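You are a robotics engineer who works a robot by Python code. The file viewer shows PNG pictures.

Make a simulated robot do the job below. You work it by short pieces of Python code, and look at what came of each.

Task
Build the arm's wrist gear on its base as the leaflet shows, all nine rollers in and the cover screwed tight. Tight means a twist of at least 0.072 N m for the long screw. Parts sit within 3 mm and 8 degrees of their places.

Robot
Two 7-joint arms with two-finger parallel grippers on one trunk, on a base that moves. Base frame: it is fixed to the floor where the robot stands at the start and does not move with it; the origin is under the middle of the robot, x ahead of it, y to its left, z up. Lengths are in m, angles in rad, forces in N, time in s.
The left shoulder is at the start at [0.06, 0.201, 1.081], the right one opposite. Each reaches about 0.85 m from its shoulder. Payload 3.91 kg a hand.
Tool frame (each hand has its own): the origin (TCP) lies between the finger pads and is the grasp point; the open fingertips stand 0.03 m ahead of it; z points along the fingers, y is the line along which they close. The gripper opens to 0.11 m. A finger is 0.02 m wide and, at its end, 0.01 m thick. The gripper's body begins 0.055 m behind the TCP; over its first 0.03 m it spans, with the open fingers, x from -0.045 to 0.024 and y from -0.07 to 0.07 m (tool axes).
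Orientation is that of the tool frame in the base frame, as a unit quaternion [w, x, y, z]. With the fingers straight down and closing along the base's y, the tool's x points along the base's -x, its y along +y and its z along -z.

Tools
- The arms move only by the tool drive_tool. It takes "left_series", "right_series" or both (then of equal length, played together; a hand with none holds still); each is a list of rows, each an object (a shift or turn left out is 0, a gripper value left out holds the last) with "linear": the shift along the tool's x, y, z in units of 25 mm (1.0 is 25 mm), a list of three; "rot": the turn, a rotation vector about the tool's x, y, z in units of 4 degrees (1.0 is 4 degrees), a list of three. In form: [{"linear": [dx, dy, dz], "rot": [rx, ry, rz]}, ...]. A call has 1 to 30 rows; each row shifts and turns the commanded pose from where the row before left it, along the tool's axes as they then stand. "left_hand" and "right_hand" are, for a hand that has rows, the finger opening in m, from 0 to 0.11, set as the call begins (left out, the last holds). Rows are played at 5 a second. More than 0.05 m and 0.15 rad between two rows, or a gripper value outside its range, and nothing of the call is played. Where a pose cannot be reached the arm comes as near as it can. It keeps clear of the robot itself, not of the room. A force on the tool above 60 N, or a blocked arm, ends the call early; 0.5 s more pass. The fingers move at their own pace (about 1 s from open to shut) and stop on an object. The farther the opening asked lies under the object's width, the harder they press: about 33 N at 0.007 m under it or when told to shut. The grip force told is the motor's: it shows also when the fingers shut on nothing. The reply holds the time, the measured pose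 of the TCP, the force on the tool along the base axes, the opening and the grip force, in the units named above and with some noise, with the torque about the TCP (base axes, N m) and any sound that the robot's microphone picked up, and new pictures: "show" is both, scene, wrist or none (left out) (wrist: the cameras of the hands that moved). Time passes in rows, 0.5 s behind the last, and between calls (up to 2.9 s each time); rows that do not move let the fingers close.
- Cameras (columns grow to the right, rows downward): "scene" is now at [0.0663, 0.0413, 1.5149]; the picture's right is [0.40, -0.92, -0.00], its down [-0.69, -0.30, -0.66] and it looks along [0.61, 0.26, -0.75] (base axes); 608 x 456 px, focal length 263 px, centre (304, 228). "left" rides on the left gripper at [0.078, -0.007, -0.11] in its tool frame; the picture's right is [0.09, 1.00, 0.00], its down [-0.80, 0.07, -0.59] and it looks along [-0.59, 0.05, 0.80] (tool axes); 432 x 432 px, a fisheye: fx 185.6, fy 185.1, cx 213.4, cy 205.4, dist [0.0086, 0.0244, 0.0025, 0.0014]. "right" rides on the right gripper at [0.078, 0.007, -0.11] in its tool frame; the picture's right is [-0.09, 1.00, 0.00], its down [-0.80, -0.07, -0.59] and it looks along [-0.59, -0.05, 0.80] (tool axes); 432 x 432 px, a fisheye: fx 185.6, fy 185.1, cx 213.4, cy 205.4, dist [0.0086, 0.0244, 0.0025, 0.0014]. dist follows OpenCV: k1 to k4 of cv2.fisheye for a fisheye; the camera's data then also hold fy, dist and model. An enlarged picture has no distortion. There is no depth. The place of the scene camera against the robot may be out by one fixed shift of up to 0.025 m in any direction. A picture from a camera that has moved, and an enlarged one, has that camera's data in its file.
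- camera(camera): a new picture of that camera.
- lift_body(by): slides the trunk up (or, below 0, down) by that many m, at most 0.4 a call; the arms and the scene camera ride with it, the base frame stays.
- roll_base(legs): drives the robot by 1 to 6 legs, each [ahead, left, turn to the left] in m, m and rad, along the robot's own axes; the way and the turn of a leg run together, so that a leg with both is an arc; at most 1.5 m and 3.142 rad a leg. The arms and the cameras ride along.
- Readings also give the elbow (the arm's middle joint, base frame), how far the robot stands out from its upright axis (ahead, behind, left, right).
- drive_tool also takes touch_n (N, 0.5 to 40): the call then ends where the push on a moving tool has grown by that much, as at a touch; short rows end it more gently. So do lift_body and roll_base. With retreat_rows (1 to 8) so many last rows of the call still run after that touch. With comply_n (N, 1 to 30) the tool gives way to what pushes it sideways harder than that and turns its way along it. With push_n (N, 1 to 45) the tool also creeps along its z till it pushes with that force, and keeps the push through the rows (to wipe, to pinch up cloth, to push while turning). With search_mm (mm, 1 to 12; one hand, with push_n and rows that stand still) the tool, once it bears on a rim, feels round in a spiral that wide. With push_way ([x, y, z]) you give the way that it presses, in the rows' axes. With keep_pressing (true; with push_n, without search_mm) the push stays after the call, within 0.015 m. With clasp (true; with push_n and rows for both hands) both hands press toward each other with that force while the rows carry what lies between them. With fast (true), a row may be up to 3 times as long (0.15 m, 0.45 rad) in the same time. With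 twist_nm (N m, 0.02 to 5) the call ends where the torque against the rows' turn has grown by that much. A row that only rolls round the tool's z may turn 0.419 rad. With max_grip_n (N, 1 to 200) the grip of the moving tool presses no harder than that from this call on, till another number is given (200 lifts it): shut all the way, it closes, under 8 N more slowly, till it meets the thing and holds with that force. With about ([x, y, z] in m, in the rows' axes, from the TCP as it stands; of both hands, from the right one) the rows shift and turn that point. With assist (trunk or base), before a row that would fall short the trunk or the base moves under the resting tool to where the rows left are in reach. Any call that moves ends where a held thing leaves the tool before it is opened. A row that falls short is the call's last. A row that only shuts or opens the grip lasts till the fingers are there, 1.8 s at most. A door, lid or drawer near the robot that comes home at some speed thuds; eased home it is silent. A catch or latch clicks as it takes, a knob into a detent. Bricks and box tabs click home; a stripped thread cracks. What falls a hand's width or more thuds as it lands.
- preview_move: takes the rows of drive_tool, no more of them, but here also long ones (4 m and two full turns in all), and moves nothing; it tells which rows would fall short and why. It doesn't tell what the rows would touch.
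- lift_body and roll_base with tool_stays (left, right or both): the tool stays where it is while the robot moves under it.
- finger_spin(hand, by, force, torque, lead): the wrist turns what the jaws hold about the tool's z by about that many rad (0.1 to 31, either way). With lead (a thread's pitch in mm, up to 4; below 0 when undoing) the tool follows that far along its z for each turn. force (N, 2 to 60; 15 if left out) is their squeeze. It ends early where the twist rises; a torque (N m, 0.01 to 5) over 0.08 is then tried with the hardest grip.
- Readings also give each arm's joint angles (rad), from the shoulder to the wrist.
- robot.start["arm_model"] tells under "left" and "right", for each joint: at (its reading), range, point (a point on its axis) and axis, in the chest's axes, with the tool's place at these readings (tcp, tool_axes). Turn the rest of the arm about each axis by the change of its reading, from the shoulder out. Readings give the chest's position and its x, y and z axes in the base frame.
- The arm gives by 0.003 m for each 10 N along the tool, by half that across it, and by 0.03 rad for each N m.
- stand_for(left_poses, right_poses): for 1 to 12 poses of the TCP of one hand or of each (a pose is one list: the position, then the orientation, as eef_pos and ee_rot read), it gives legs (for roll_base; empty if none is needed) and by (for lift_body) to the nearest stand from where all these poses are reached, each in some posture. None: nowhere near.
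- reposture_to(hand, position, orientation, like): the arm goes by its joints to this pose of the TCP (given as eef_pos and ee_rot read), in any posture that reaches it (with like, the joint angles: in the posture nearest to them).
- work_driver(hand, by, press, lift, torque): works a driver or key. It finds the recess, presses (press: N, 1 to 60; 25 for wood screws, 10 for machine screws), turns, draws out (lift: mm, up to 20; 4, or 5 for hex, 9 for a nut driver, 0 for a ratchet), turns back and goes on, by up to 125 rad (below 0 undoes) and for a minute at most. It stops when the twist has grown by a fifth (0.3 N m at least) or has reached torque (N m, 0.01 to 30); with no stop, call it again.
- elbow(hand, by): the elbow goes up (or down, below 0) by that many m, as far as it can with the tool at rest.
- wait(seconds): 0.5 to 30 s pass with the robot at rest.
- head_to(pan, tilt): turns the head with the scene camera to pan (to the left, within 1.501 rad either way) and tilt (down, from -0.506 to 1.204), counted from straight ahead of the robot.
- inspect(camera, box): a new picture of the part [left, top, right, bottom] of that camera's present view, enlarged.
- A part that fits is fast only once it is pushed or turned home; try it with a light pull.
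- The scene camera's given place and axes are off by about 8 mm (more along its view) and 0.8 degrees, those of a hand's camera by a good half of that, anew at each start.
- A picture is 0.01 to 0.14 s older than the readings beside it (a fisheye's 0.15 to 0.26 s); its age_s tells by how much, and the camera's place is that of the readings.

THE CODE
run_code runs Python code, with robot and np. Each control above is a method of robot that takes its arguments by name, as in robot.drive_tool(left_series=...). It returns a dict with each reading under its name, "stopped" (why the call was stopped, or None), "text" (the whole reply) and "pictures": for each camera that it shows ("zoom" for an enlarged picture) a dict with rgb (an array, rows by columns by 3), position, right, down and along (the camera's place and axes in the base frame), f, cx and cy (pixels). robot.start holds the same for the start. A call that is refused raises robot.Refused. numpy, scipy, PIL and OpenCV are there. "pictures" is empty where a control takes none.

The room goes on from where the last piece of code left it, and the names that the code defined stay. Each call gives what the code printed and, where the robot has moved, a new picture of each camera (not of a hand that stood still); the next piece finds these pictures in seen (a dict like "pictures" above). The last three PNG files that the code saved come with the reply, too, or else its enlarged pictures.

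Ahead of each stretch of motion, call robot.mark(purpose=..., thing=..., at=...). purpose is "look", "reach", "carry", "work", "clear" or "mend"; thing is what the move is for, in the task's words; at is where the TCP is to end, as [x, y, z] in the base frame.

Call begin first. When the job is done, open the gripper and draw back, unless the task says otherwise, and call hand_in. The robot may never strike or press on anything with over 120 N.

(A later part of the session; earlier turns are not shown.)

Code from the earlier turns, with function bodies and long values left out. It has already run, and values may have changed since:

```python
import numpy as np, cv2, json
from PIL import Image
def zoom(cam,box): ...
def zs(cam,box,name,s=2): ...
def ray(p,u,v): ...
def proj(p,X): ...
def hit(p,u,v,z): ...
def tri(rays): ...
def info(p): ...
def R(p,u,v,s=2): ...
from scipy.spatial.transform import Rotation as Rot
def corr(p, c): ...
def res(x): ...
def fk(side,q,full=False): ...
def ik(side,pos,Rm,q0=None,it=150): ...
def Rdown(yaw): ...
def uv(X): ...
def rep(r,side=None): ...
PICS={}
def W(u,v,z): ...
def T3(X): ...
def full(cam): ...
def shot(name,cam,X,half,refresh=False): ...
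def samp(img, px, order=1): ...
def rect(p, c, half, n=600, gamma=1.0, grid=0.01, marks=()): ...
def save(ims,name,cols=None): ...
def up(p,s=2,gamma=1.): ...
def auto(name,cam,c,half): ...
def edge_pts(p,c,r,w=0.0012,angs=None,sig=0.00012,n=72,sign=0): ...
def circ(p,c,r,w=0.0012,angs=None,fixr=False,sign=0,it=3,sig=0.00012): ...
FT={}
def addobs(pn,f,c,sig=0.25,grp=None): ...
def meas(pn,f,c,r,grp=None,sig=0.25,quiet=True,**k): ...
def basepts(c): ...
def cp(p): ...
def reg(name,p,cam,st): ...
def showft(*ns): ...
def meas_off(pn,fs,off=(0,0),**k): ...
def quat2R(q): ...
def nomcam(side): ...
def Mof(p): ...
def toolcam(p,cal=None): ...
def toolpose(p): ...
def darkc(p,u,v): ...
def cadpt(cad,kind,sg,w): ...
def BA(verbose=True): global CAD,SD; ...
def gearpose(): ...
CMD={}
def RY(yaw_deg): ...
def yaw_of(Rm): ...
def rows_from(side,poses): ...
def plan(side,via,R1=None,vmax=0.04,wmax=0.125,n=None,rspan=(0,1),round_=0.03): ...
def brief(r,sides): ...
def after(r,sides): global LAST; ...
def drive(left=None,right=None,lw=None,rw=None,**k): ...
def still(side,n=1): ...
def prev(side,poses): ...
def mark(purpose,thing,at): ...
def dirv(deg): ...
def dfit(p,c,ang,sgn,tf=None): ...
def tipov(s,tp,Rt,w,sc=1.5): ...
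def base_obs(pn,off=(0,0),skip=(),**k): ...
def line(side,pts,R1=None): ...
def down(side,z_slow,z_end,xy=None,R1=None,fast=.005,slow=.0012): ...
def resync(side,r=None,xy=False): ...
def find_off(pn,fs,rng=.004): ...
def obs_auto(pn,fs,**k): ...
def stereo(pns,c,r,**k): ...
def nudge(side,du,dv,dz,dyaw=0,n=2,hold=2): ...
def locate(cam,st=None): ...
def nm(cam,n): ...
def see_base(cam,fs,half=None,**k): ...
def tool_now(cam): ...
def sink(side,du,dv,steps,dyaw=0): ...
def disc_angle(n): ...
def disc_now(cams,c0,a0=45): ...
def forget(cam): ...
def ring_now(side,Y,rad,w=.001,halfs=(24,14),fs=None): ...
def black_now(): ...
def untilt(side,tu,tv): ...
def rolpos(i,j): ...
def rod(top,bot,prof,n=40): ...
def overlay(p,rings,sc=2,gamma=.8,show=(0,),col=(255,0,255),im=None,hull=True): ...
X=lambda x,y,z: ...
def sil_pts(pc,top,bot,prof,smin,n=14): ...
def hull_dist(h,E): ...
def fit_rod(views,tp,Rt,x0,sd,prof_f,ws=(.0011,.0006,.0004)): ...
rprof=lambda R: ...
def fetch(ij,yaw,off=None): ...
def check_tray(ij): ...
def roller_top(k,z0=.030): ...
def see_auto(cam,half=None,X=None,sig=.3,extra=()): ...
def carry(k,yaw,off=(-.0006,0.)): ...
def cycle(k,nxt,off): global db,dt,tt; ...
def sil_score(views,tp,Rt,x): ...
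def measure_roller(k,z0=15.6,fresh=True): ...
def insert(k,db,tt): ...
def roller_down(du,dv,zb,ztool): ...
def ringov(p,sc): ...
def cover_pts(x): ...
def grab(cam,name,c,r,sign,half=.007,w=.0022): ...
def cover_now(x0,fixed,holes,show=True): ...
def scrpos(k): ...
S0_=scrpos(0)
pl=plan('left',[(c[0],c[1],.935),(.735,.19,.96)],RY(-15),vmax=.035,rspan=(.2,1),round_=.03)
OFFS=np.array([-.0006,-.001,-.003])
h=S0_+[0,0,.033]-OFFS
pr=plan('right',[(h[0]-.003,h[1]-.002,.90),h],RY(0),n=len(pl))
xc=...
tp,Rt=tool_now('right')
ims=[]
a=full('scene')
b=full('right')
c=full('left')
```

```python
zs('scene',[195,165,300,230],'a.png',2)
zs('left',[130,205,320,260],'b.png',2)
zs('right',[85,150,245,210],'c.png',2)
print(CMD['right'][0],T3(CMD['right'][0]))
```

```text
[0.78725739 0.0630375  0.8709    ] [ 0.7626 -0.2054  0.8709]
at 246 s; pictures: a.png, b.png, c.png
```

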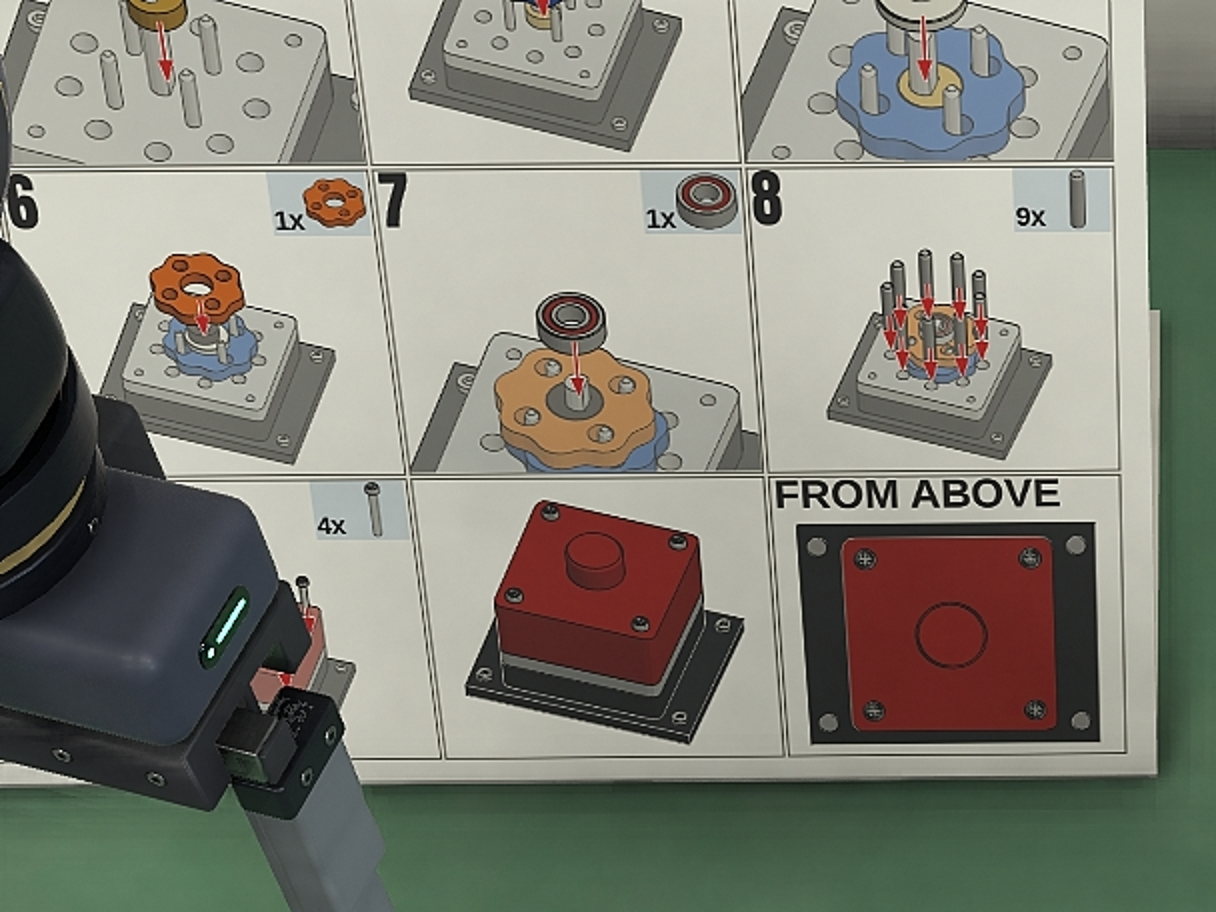

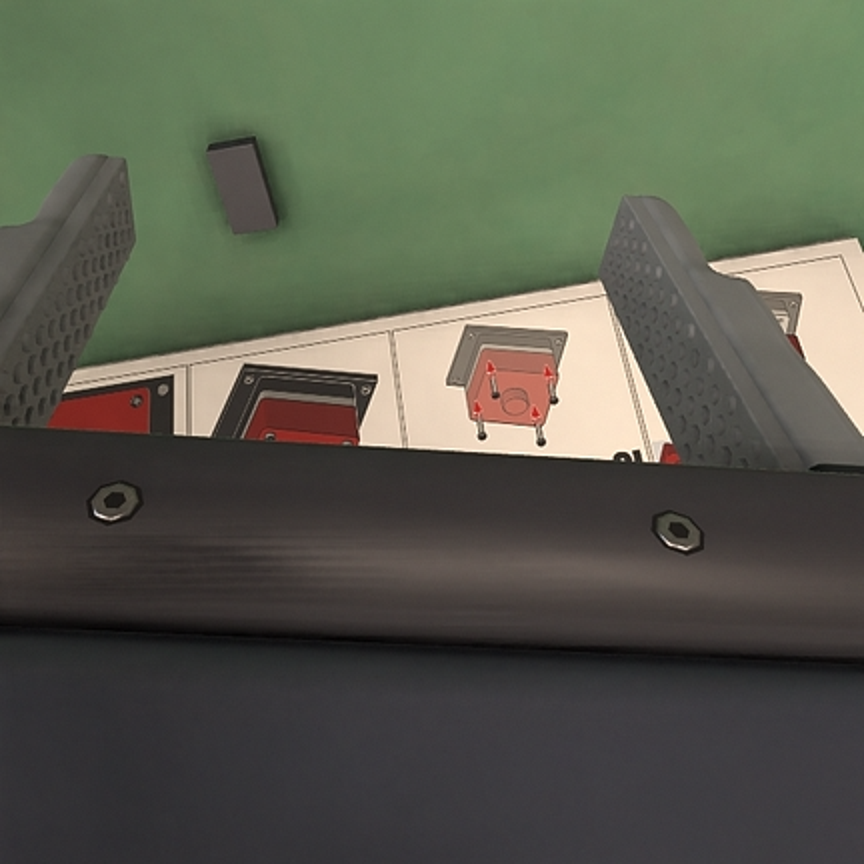

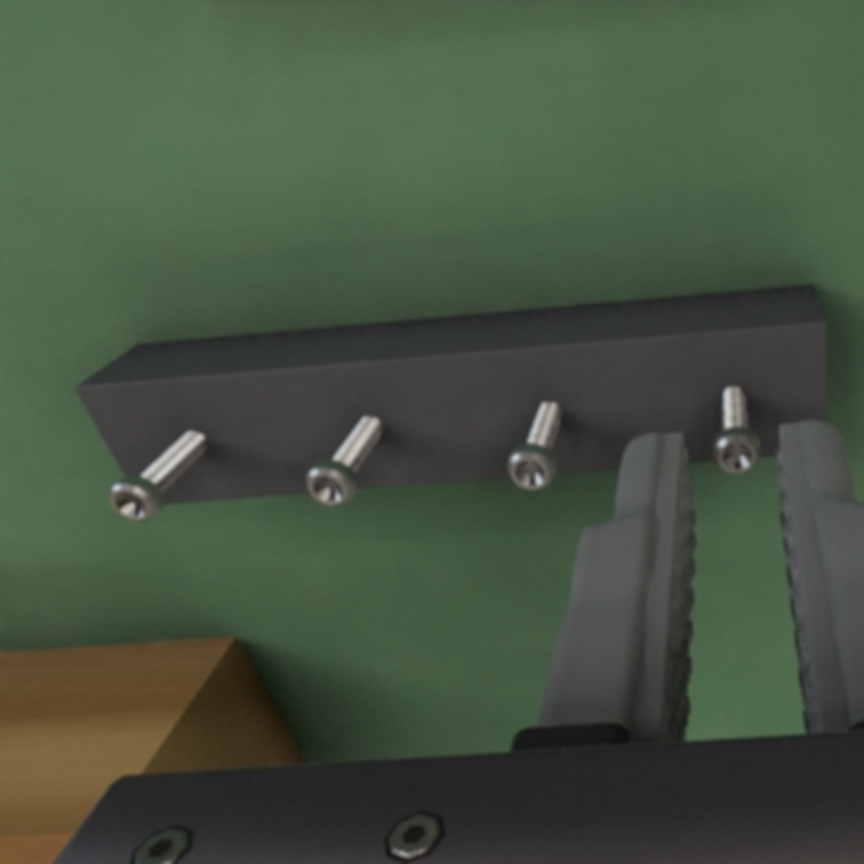

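```python
mark('reach','screw',(0.7624,-0.2050,0.8562))
ps=plan('right',[(0.7624,-0.2050,0.8562)],vmax=0.008)
r=drive(right=ps+[ps[-1]],rw=0.016)
r=drive(right=still('right',2),rw=0.0,max_grip_n=15)
print(r['text'])
zs('right',[180,150,250,215],'a.png',1)
zs('scene',[335,235,375,265],'b.png',1)
```

```text
t=246.7 stopped=None
 right pos [ 761.4 -206.4  854.1] (vs cmd [-1.  -1.4 -2.1]) yaw -0.07 tilt [6.9 4.9] F(uvz) [-0.5 -0.7  0. ] Tq [-0.01  0.05  0.04] w 0.0155 gf 0.0 q [-0.07  0.87  0.07  1.68 -0.62  0.72  0.62]
 right joints allow a turn about the tool's z of: [3.665, -4.014]
t=247.8 stopped=None
 right pos [ 761.2 -206.2  853.9] (vs cmd [-1.2 -1.2 -2.3]) yaw 0.05 tilt [4.6 3.3] F(uvz) [0.7 0.1 0.2] Tq [-0.03  0.04  0.03] w 0.0080 gf 22.6 q [-0.07  0.87  0.07  1.68 -0.62  0.72  0.62]
 right joints allow a turn about the tool's z of: [3.665, -4.014]
t: 247.8
left_eef_pos: [0.628, 0.4259, 0.9608]
left_ee_rot: [0.001, -0.039, 0.999, 0.0]
left_ft_force: [0.0, -0.4, 0.0]
left_mean force: [0.07, 0.03, -0.15]
left_torque: [0.02, -0.02, 0.0]
left_grip_width: 0.0988
left_gripper_force: 0.0
left_joint angles: [0.012, 0.508, -0.056, 1.745, -0.414, 0.908, -0.072]
left_elbow: [0.3814, 0.3864, 1.3588]
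right_eef_pos: [0.7862, 0.0618, 0.8539]
right_ee_rot: [0.002, -0.171, 0.985, 0.002]
right_ft_force: [0.6, 0.3, 0.2]
right_mean force: [-0.11, 0.17, -0.02]
right_torque: [-0.04, 0.03, 0.03]
right_grip_width: 0.008
right_gripper_force: 22.6
right_joint angles: [-0.066, 0.874, 0.066, 1.681, -0.623, 0.723, 0.616]
right_elbow: [0.6634, -0.1089, 1.2907]
right joints allow a turn about the tool's z of: [3.665, -4.014]
trunk travel left (down, up): [-0.526, 0.064]
robot x, y, heading: [0.2778, 0.0225, 0.35]
stands out: [0.549, 0.287, 0.369, 0.325]
chest position: [0.2767, 0.0249, 1.0811]
chest axes: [[0.9398, 0.3416, -0.0023], [-0.3416, 0.9398, -0.0003], [0.002, 0.001, 1.0]]
head pan, tilt: [0.0, 0.951]
at 248 s; pictures: scene, right, a.png, b.png
```

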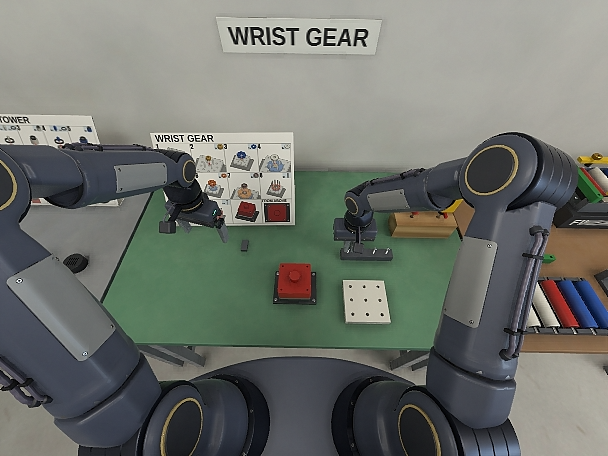

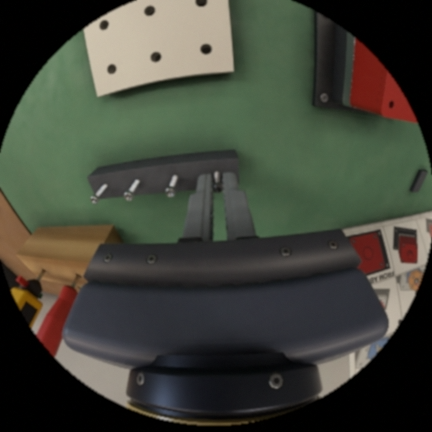

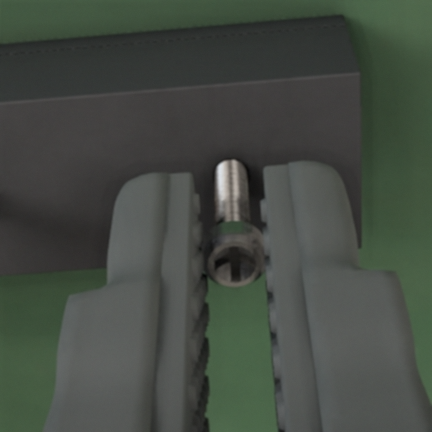

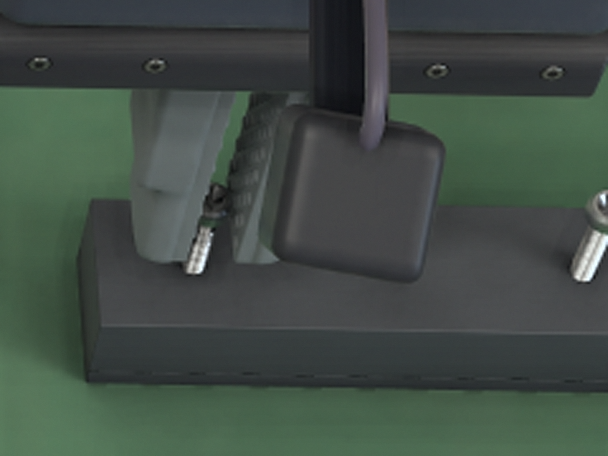

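```python
P=cover_pts(xc); print((P*1e3).round(2))
h=P[0]; tgt=(h[0]+.0005,h[1]+.0008,0.931)
mark('carry','screw',(tgt[0],tgt[1],0.916))
p0=T3(CMD['right'][0])
ps=plan('right',[(p0[0],p0[1],0.885)],vmax=0.012)
CM=CMD['right']
def lift_carry(side,lift_z,via,R1=None,vlift=0.012,vmax=0.04,round_=0.025):
    """slow straight lift that flows on into the carry"""
    p0,R0=CMD[side]; q=T3(p0); out=[]; z=q[2]; s=0.004
    while z<lift_z-1e-6:
        z=min(z+s,lift_z); s=min(s*1.8,vlift); out.append((W(q[0],q[1],z),R0))
    keep=CMD[side]; CMD[side]=out[-1]
    out+=plan(side,via,R1,vmax=vmax,round_=round_); CMD[side]=keep
    return out
ps=lift_carry('right',0.879,[(p0[0],p0[1],0.945),(tgt[0],tgt[1],0.945),tgt]); ps+=[ps[-1]]*2
prev('right',ps)
r=drive(right=ps)
zs('right',[170,110,265,205],'a.png',2)
zs('left',[5,95,105,195],'b.png',2)
```

```text
[[685.91 -11.74 857.02]
 [686.16 -80.72 857.24]
 [617.18 -80.98 857.12]
 [616.93 -12.   856.9 ]]
15 every row is in reach
t=250.9 stopped=None
 right pos [684.1 -11.3 926.7] (vs cmd [-2.3 -0.4 -4.3]) yaw 0.04 tilt [4.3 1.3] F(uvz) [ 0.4 -0.  -0.5] Tq [ 0.01 -0.   -0.01] w 0.0080 gf 22.9 q [-0.52  0.88  0.16  1.65 -0.53  0.89  1.03]
 right joints allow a turn about the tool's z of: [3.142, -4.363]
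at 251 s; pictures: scene, right, a.png, b.png
```

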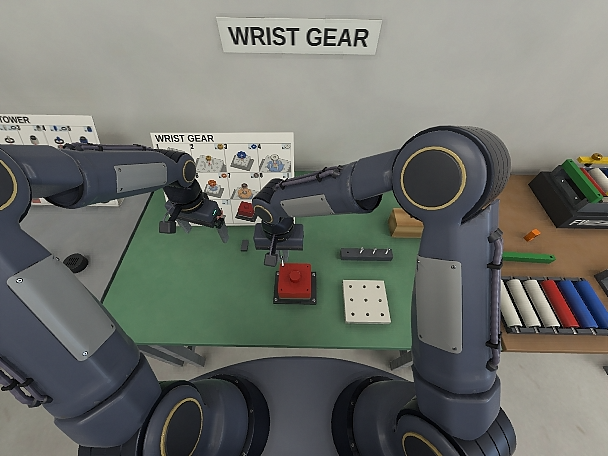

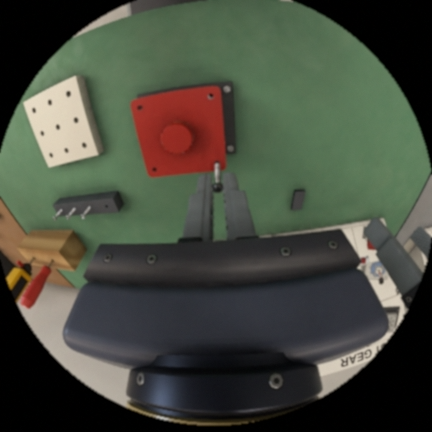

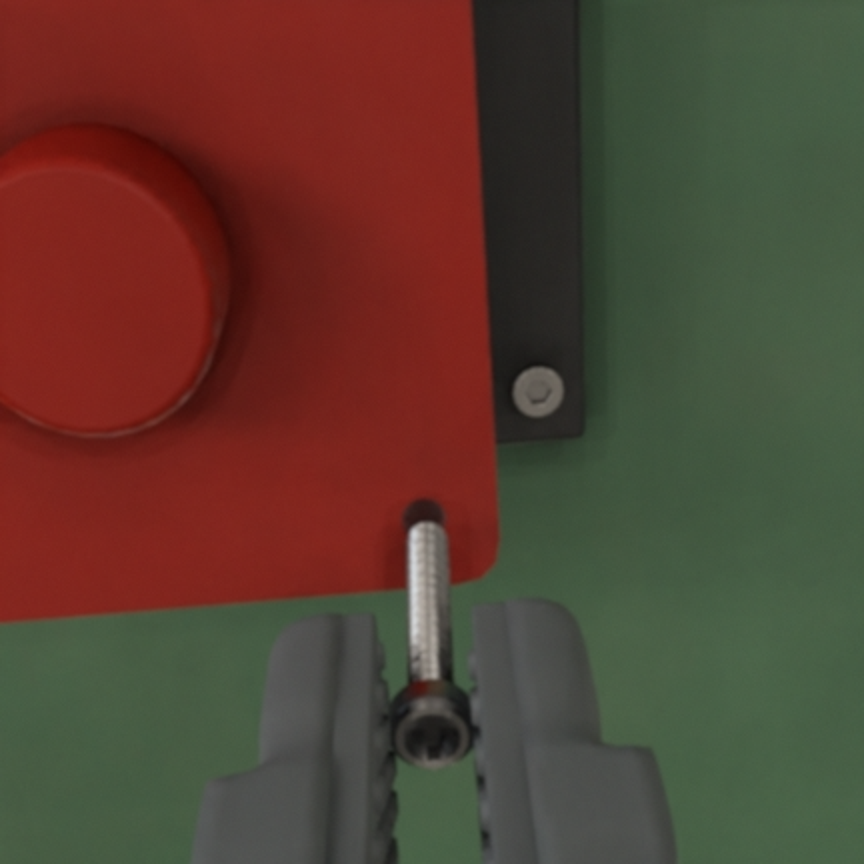

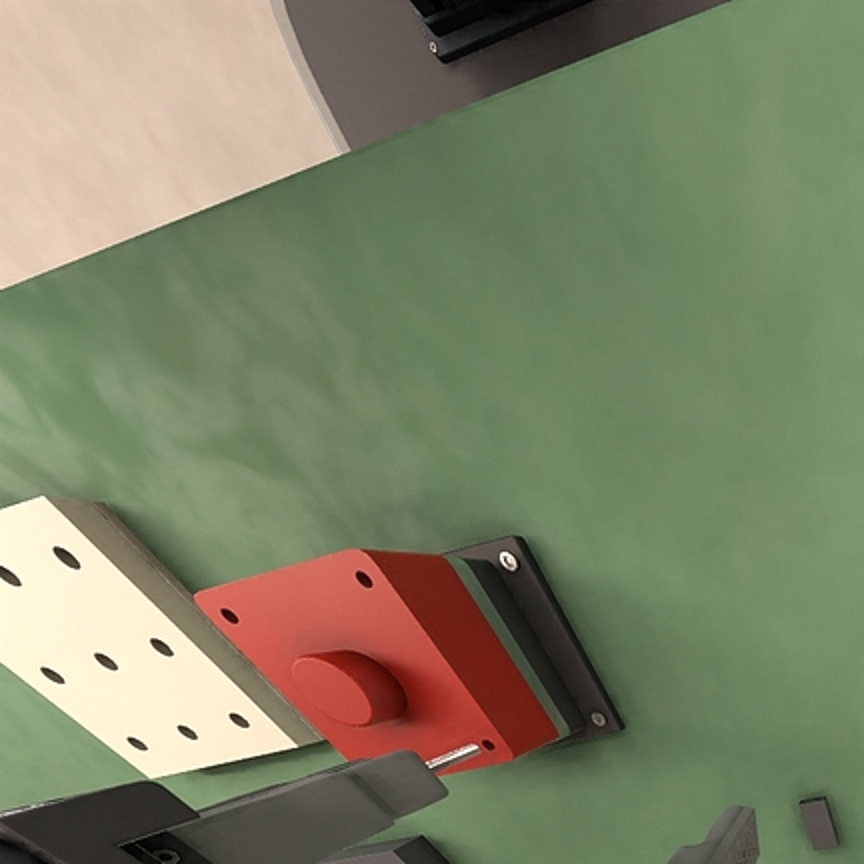

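```python
print({k:(FT[k]*1e3).round(1) for k in FT if k[0] in 'bc'})
B=['b0','b1','b2','b3']
x1=cover_now(xc,fixed={'left':B,'right':B,'scene':B},holes={'left':[0,1,2,3],'right':[1,2,3],'scene':[1,2,3]})
tp,Rt=tool_now('right'); print(T3(tp)*1e3, T3(Rt[:,2])*1e3)
sprof=lambda R:[(0,R*1e-3),(-.0005,R*1e-3),(-1e-9,R*1e-3-.0004)]
def screw_shots(k):
    h=cover_pts(xc)[k]; X=W(h[0],h[1],h[2]+.018); n={}
    for cam,half in (('right',22),('left',20),('scene',12)):
        n[cam]=nm(cam,'scr'); shot(n[cam],cam,X,half)
    return n
n=screw_shots(0)
x0=np.array([0,0,25,0,0,41,2.2])
ends=lambda x:(tp+Rt@(x[:3]*1e-3),tp+Rt@(np.array([x[3],x[4],x[2]+x[5]])*1e-3))
def show_screw(n,x,k,file='a.png'):
    top=tp+Rt@(x[:3]*1e-3); bot=tp+Rt@(np.array([x[3],x[4],x[2]+x[5]])*1e-3); h=W(*cover_pts(xc)[k]); ims=[]
    for cam in n:
        p=PICS[n[cam]]; sc=640/p['rgb'].shape[1]
        im=overlay(p,rod(top,bot,sprof(x[6])),sc,show=())
        im=overlay(p,rod(h,h-[0,0,.001],[(0,.00272)]),sc,im=im,hull=False,col=(0,255,255)); ims.append(im)
    save(ims,file)
show_screw(n,x0,0)
```

```text
{'c0': array([686.7, -12.1, 820.2]), 'c1': array([686.6, -81. , 820.2]), 'c2': array([617.7, -80.9, 820.2]), 'c3': array([617.8, -11.9, 820.2]), 'blue': array([ 815.6, -100.4,  792.3]), 'blue0': array([ 834. , -102.8,  792.3]), 'blue1': array([818. , -82.1, 792.3]), 'blue2': array([797.3, -98. , 792.3]), 'blue3': array([ 813.2, -118.7,  792.3]), 'bearing': array([565.4, 196.9, 792.2]), 'brass': array([ 893.4, -104.2,  792.1]), 'black': array([742. , 406.1, 792.1]), 'cov0': array([798.8, 216. , 821.3]), 'cov1': array([739. , 181.7, 821.3]), 'cov2': array([704.7, 241.5, 821.3]), 'cov3': array([764.5, 275.8, 821.3]), 'b0': array([692.2,   7.4, 795.3]), 'b1': array([ 692. , -100.5,  795.3]), 'b2': array([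 612.2, -100.3,  795.3]), 'b3': array([612.4,   7.6, 795.3])}
[('l', 'b0'), ('l', 'b3'), ('r', 'b0'), ('r', 'b3'), ('s', 'b0'), ('s', 'b1'), ('s', 'b2'), ('s', 'b3'), ('l', 0), ('l', 2), ('l', 3), ('r', 1), ('r', 2), ('s', 1), ('s', 2), ('s', 3)]
cover - base: u,v,z (mm), tilt_u, tilt_v, turn (mrad) [-0.63  0.08 36.75 -0.78 -0.73  5.16] +- [0.04 0.05 0.07 1.62 1.18 0.71] rms 0.68
[685.533945   -11.9516893  928.26418486] [   4.18931756    2.51835263 -999.98805369]
at 251 s; pictures: a.png
```

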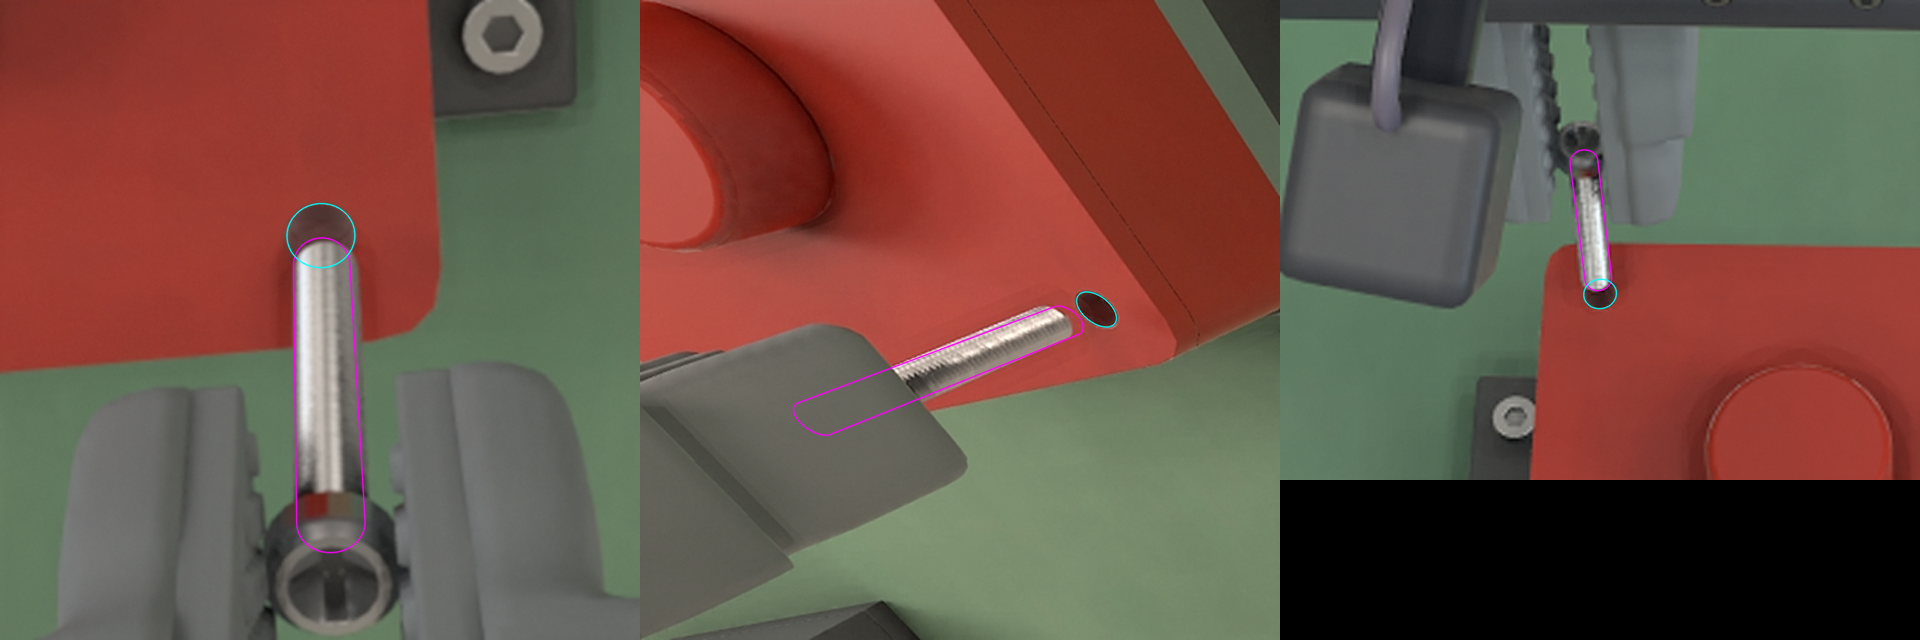

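```python
xc=(xc+x1)/2; xc[3:5]=0
def fit_screw(n,k,x0=np.array([0,0.1,25,0.5,0.1,39.5,2.45])):
    x,(top,bot)=fit_rod([(n['right'],.012),(n['left'],.020),(n['scene'],.012)],tp,Rt,x0,[.6,.4,.05,1.5,1,1.5,.2],sprof,ws=(.0011,.0007,.0005))
    h=cover_pts(xc)[k]; ax=T3(bot-top); ax/=np.linalg.norm(ax)
    print('x',x.round(2),'tip-hole',((T3(bot)-h)*1e3).round(2),'top-hole',((T3(top)-h)*1e3).round(2),'lean mrad',(ax[:2]*1e3).round(1),'thread-hole',((FT['c%d'%k]-h)*1e3).round(2))
    show_screw(n,x,k); return x,T3(top),T3(bot)
x,top,bot=fit_screw(n,0)
```

```text
x [-2.000e-02  3.400e-01  2.500e+01  7.500e-01  5.200e-01  3.882e+01
  2.220e+00] tip-hole [-0.87  0.49  7.42] top-hole [-0.27  0.21 46.25] lean mrad [-15.6   7.1] thread-hole [  0.78  -0.31 -36.8 ]
at 251 s; pictures: a.png
```

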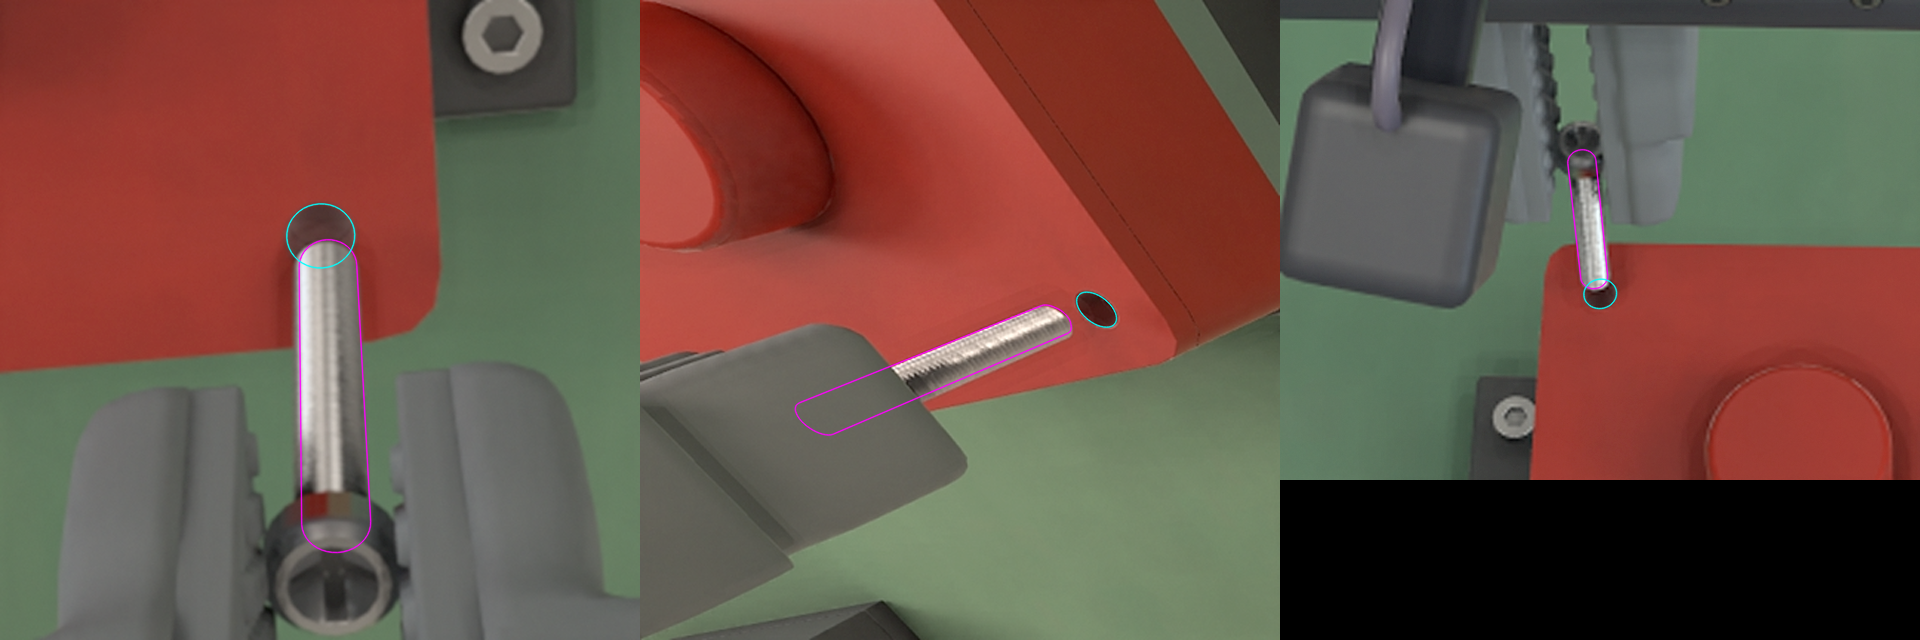

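```python
def chroma(n):
    out={}
    for cam,pn in n.items():
        p=PICS[pn]; a=p['rgb'].astype(float); a=cv2.GaussianBlur(a,(0,0),.7); s=a.sum(2,keepdims=True)+20
        c=np.concatenate([(a[...,:1]-a[...,1:2])/s*300+128]*3,2)
        q=dict(p); q['rgb']=np.clip(c,0,255).astype(np.uint8); PICS[pn+'_c']=q; out[cam]=pn+'_c'
    return out
nc=chroma(n)
def fit_screw(n,k,x0=np.array([0,0.1,25,0.5,0.1,39.,2.45]),cams=('right','left','scene')):
    nc=chroma(n); sm={'right':.012,'left':.020,'scene':.012}
    x,(top,bot)=fit_rod([(nc[c],sm[c]) for c in cams],tp,Rt,x0,[.6,.4,.05,1.5,1,1.5,.2],sprof,ws=(.0012,.0008,.0005))
    h=cover_pts(xc)[k]; ax=T3(bot-top); ax/=np.linalg.norm(ax)
    print('x',x.round(2),'tip-hole',((T3(bot)-h)*1e3).round(2),'top-hole',((T3(top)-h)*1e3).round(2),'lean mrad',(ax[:2]*1e3).round(1),'thread-hole',((FT['c%d'%k]-h)*1e3).round(2))
    show_screw(n,x,k); return x,T3(top),T3(bot)
np.set_printoptions(suppress=True)
x,top,bot=fit_screw(n,0)
show_screw(nc,x,0,'b.png')
# what do the cover holes look like inside?
ims=[]
for k in (3,2,1):
    shot('t','right',W(*cover_pts(xc)[k]),8); ims.append(up(PICS['t'],1.4,.5))
save(ims,'c.png')
```

```text
x [-0.52  0.06 25.    0.48  0.34 38.64  2.53] tip-hole [-0.61  0.31  7.61] top-hole [ 0.23 -0.07 46.25] lean mrad [-21.9   9.8] thread-hole [  0.78  -0.31 -36.8 ]
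at 251 s; pictures: a.png, b.png, c.png
```

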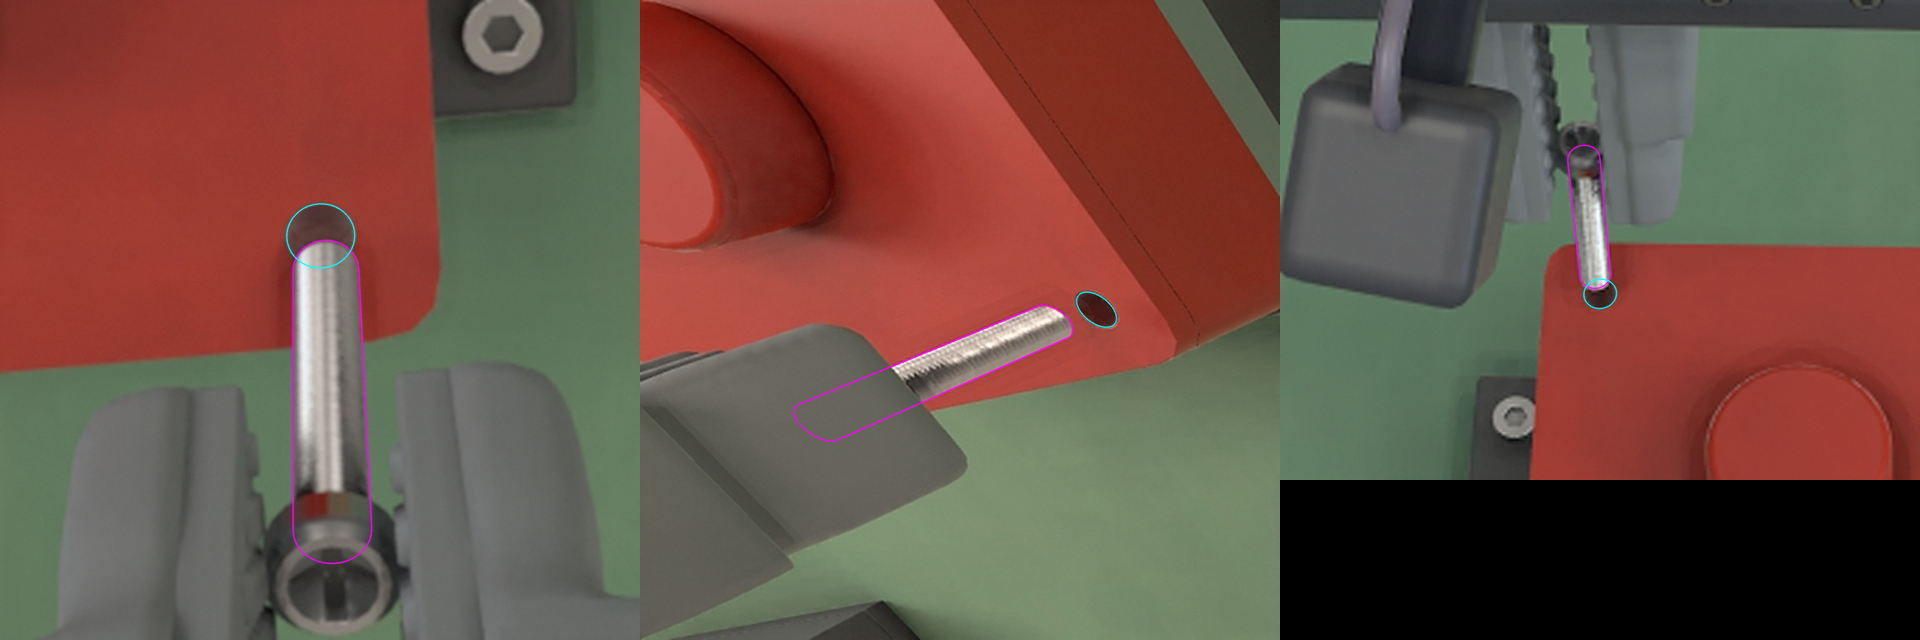

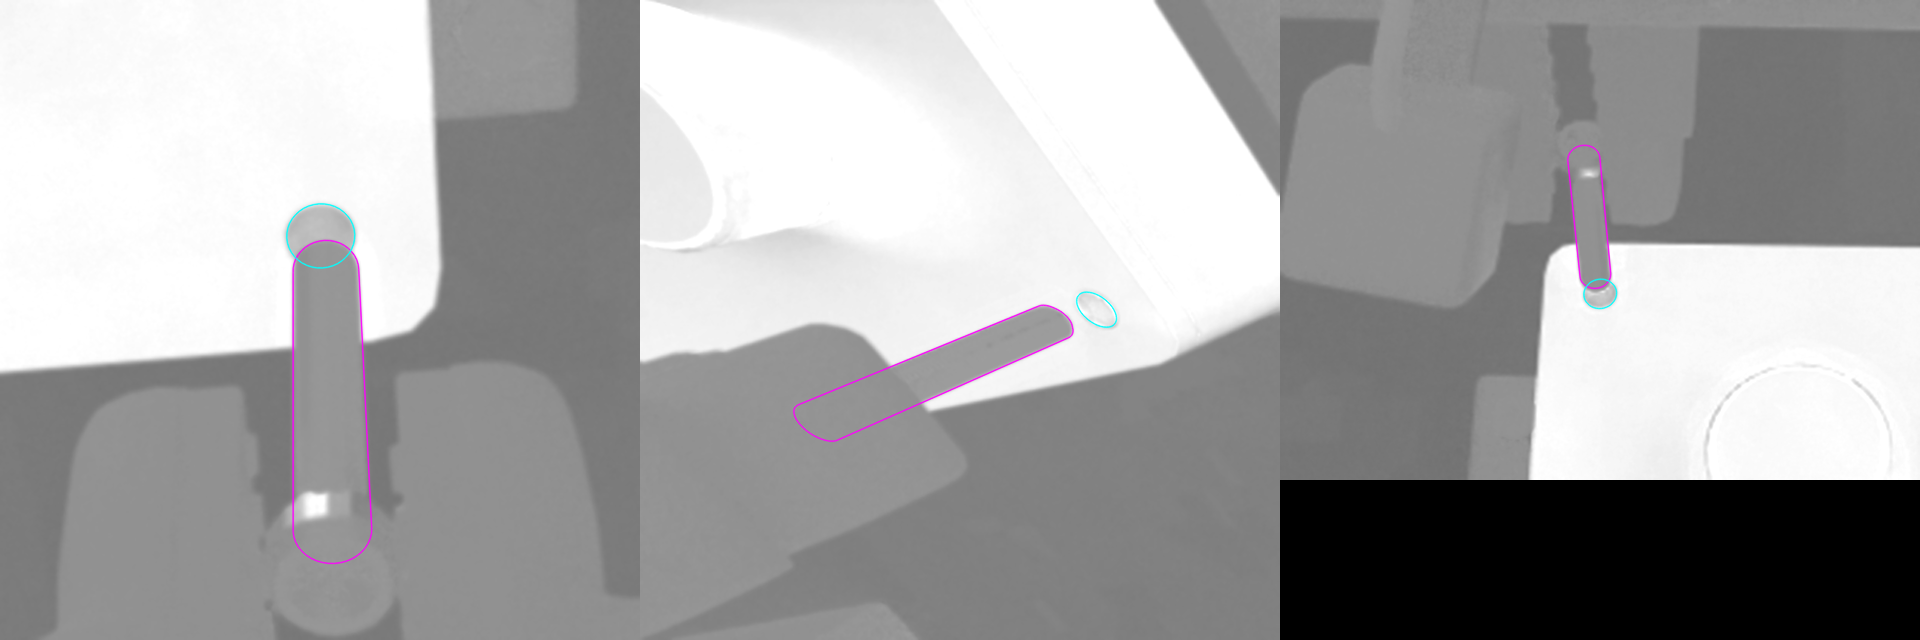

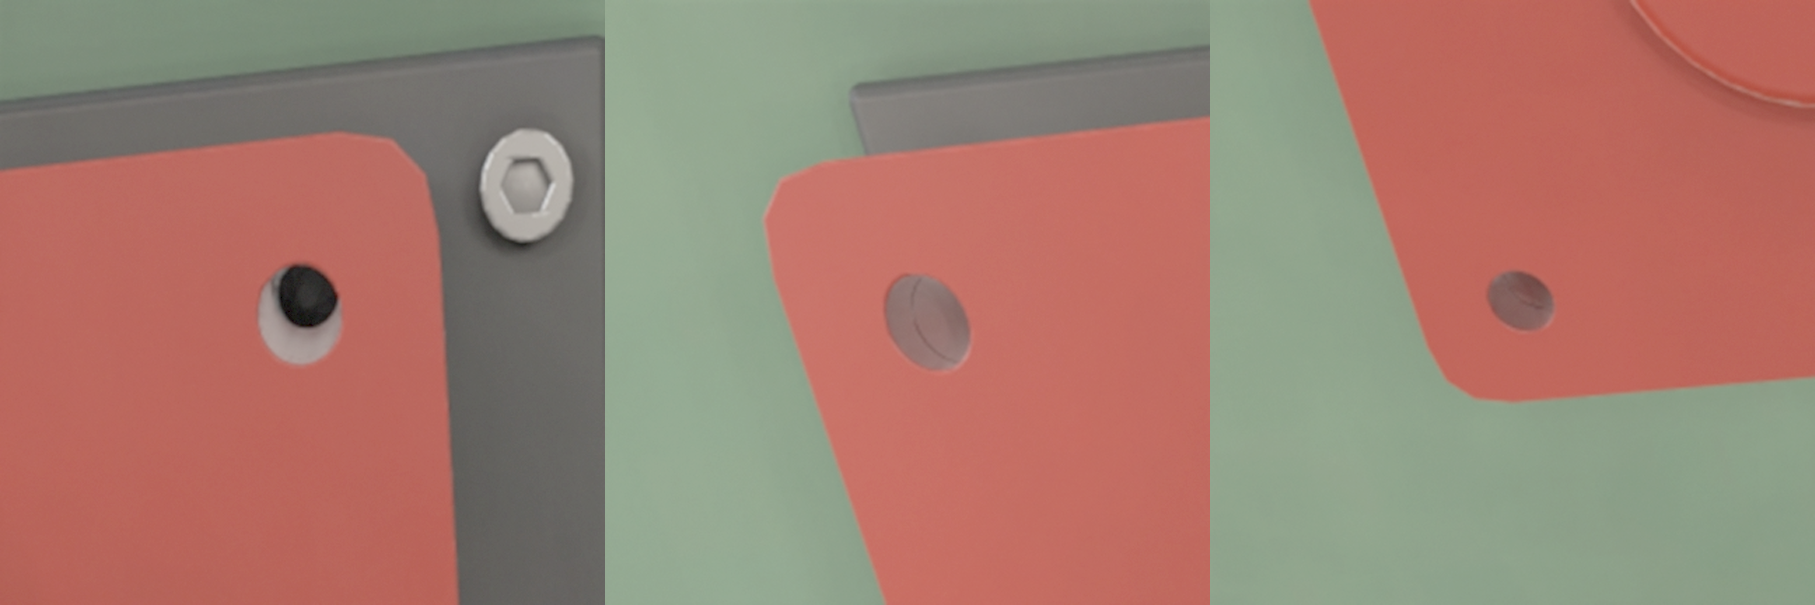

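```python
def lean_move(side,dtip,dlean,L,n=2,hold=2):
    """move the tip (L ahead of the TCP) by dtip (mm, table axes) and swing the axis by dlean (mrad in u,v) about it"""
    p,Rm=CMD[side]; tip=p+Rm[:,2]*L; z=W(dlean[0]*1e-3,dlean[1]*1e-3,-1); z/=np.linalg.norm(z); ax=np.cross([0,0,-1.],z); out=[]
    for i in range(1,n+1):
        s=min(1,i/max(1,n-1)); R2=Rot.from_rotvec(ax*s).as_matrix()@Rm
        out.append((tip+W(dtip[0]*s*1e-3,dtip[1]*s*1e-3,dtip[2]*i/n*1e-3)-R2[:,2]*L,R2))
    return out+[out[-1]]*hold
r=drive(right=lean_move('right',(0.5,-0.3,-5.5),(16,-5),.0636,n=3))
def measure_screw(k,free):
    global tp,Rt,xc,n,x,top,bot
    x1=cover_now(xc,fixed={'left':['b0','b3'],'right':B,'scene':B},holes={'left':free,'right':[j for j in free if j!=k],'scene':[j for j in free if j!=k]})
    xc=x1.copy(); xc[3:5]=0; xc[2]=36.8
    tp,Rt=tool_now('right'); print('tool',(T3(tp)*1e3).round(2),'cmd',(T3(CMD['right'][0])*1e3).round(2),(T3(Rt[:,2])*1e3).round(1))
    n=screw_shots(k); x,top,bot=fit_screw(n,k,np.array([-0.3,0.1,25,0.4,0.2,38.7,2.5]))
measure_screw(0,[1,2,3])
```

```text
t=252.0 stopped=None
 right pos [684.8 -12.5 922.3] (vs cmd [-1.1 -1.6 -3.2]) yaw -0.07 tilt [14.8  3.5] F(uvz) [0.4 0.2 0.5] Tq [ 0.01 -0.03  0.03] w 0.0080 gf 22.6 q [-0.52  0.89  0.15  1.66 -0.54  0.87  1.04]
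 right joints allow a turn about the tool's z of: [3.142, -4.363]
[('l', 'b0'), ('l', 'b3'), ('r', 'b0'), ('r', 'b3'), ('s', 'b0'), ('s', 'b1'), ('s', 'b2'), ('s', 'b3'), ('l', 2), ('l', 3), ('r', 1), ('r', 2), ('s', 1), ('s', 2), ('s', 3)]
cover - base: u,v,z (mm), tilt_u, tilt_v, turn (mrad) [-0.58  0.13 36.67  2.7  -0.01  5.87] +- [0.04 0.05 0.08 1.86 2.08 0.69] rms 0.46
tool [685.24 -12.23 922.92] cmd [685.89 -10.93 925.49] [  16.5    2.1 -999.9]
x [-0.18  0.03 25.    0.68  0.28 38.62  2.54] tip-hole [-0.37 -0.12  2.28] top-hole [-0.14 -0.44 40.91] lean mrad [-5.9  8.4] thread-hole [  0.73  -0.36 -36.8 ]
at 252 s; pictures: scene, right, a.png
```

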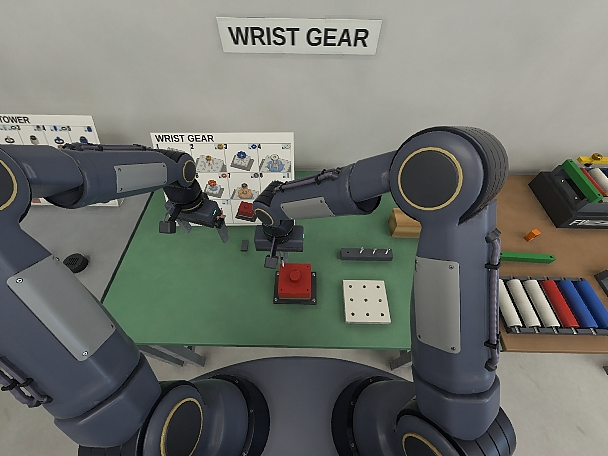

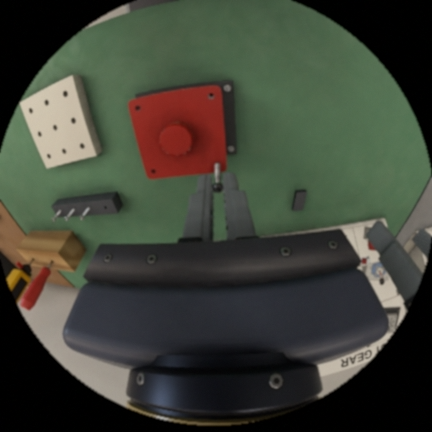

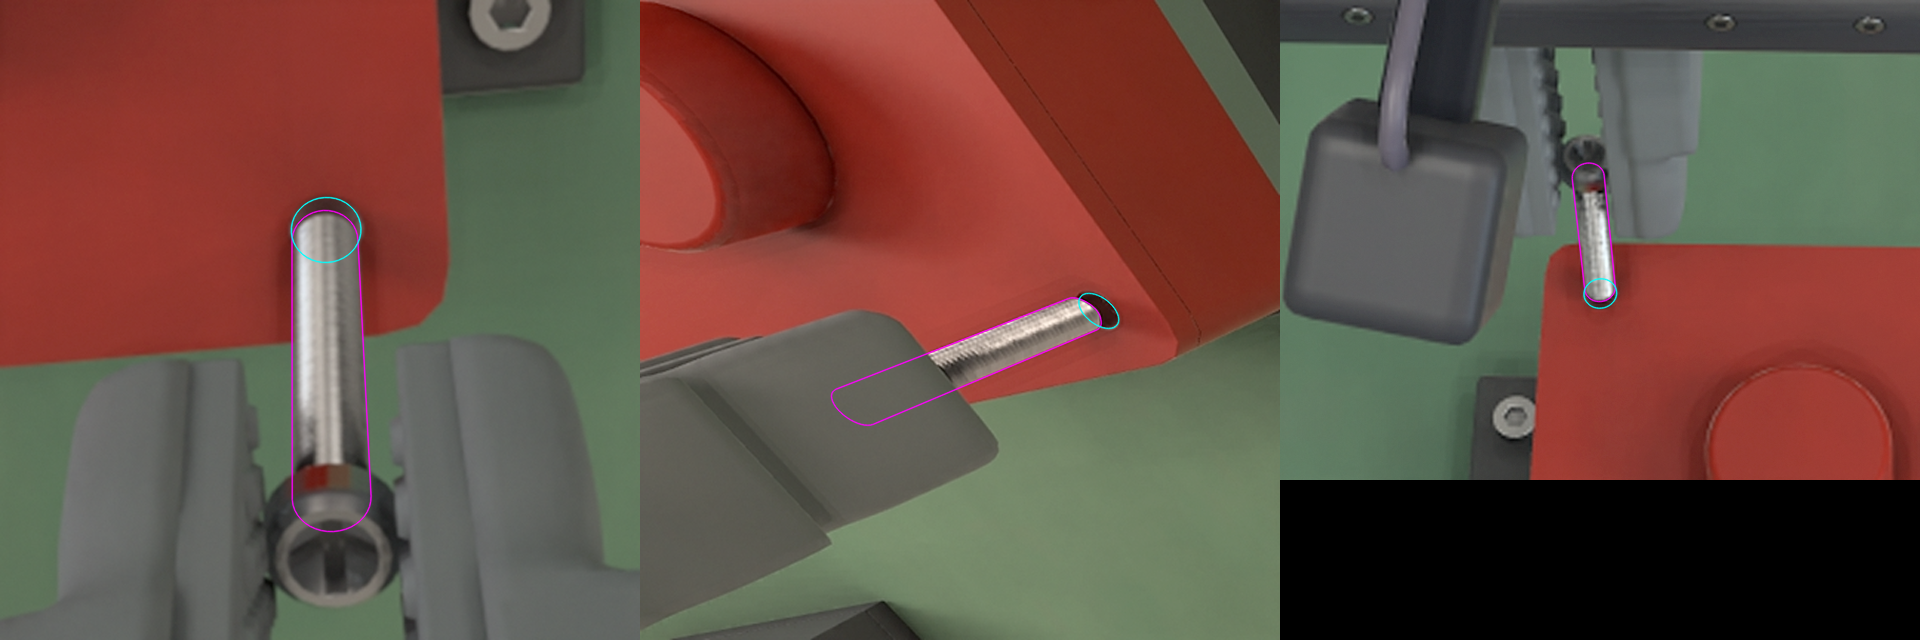

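```python
def feed(side,d0,d1,total,slow=4.):
    """down by total mm; side shift d0 in the first row, easing to d1 by two thirds of the way"""
    p,Rm=CMD[side]; zs_=list(np.arange(1,slow+.1,1.)); z=slow
    while z<total-3.01: z=min(z+4.5,total-3); zs_.append(z)
    zs_+=[total-1.5,total]; out=[]
    for z in zs_:
        s=np.clip((z-slow-4)/(total*.7-slow-4),0,1); d=np.array(d0)*(1-s)+np.array(d1)*s
        out.append((p+W(d[0],d[1],-z)*1e-3,Rm))
    return out
mark('carry','screw',(0.6865,-0.011,0.887))
ps=feed('right',(0.3,0.15),(0.75,0.1),37.6)
r=drive(right=ps+[ps[-1]]*2,touch_n=4)
print(r['stopped'])
zs('right',[180,140,255,215],'a.png',2)
zs('left',[20,135,80,195],'b.png',2)
```

```text
t=255.2 stopped=None
 right pos [685.2 -11.9 885.3] (vs cmd [-1.4 -1.1 -2.6]) yaw -0.07 tilt [14.8  3.5] F(uvz) [ 0.2 -0.2 -0.2] Tq [ 0.01 -0.01  0.01] w 0.0080 gf 23.1 q [-0.51  0.96  0.13  1.67 -0.59  0.79  1.07]
 right joints allow a turn about the tool's z of: [3.142, -4.363]
None
at 255 s; pictures: scene, right, a.png, b.png
```

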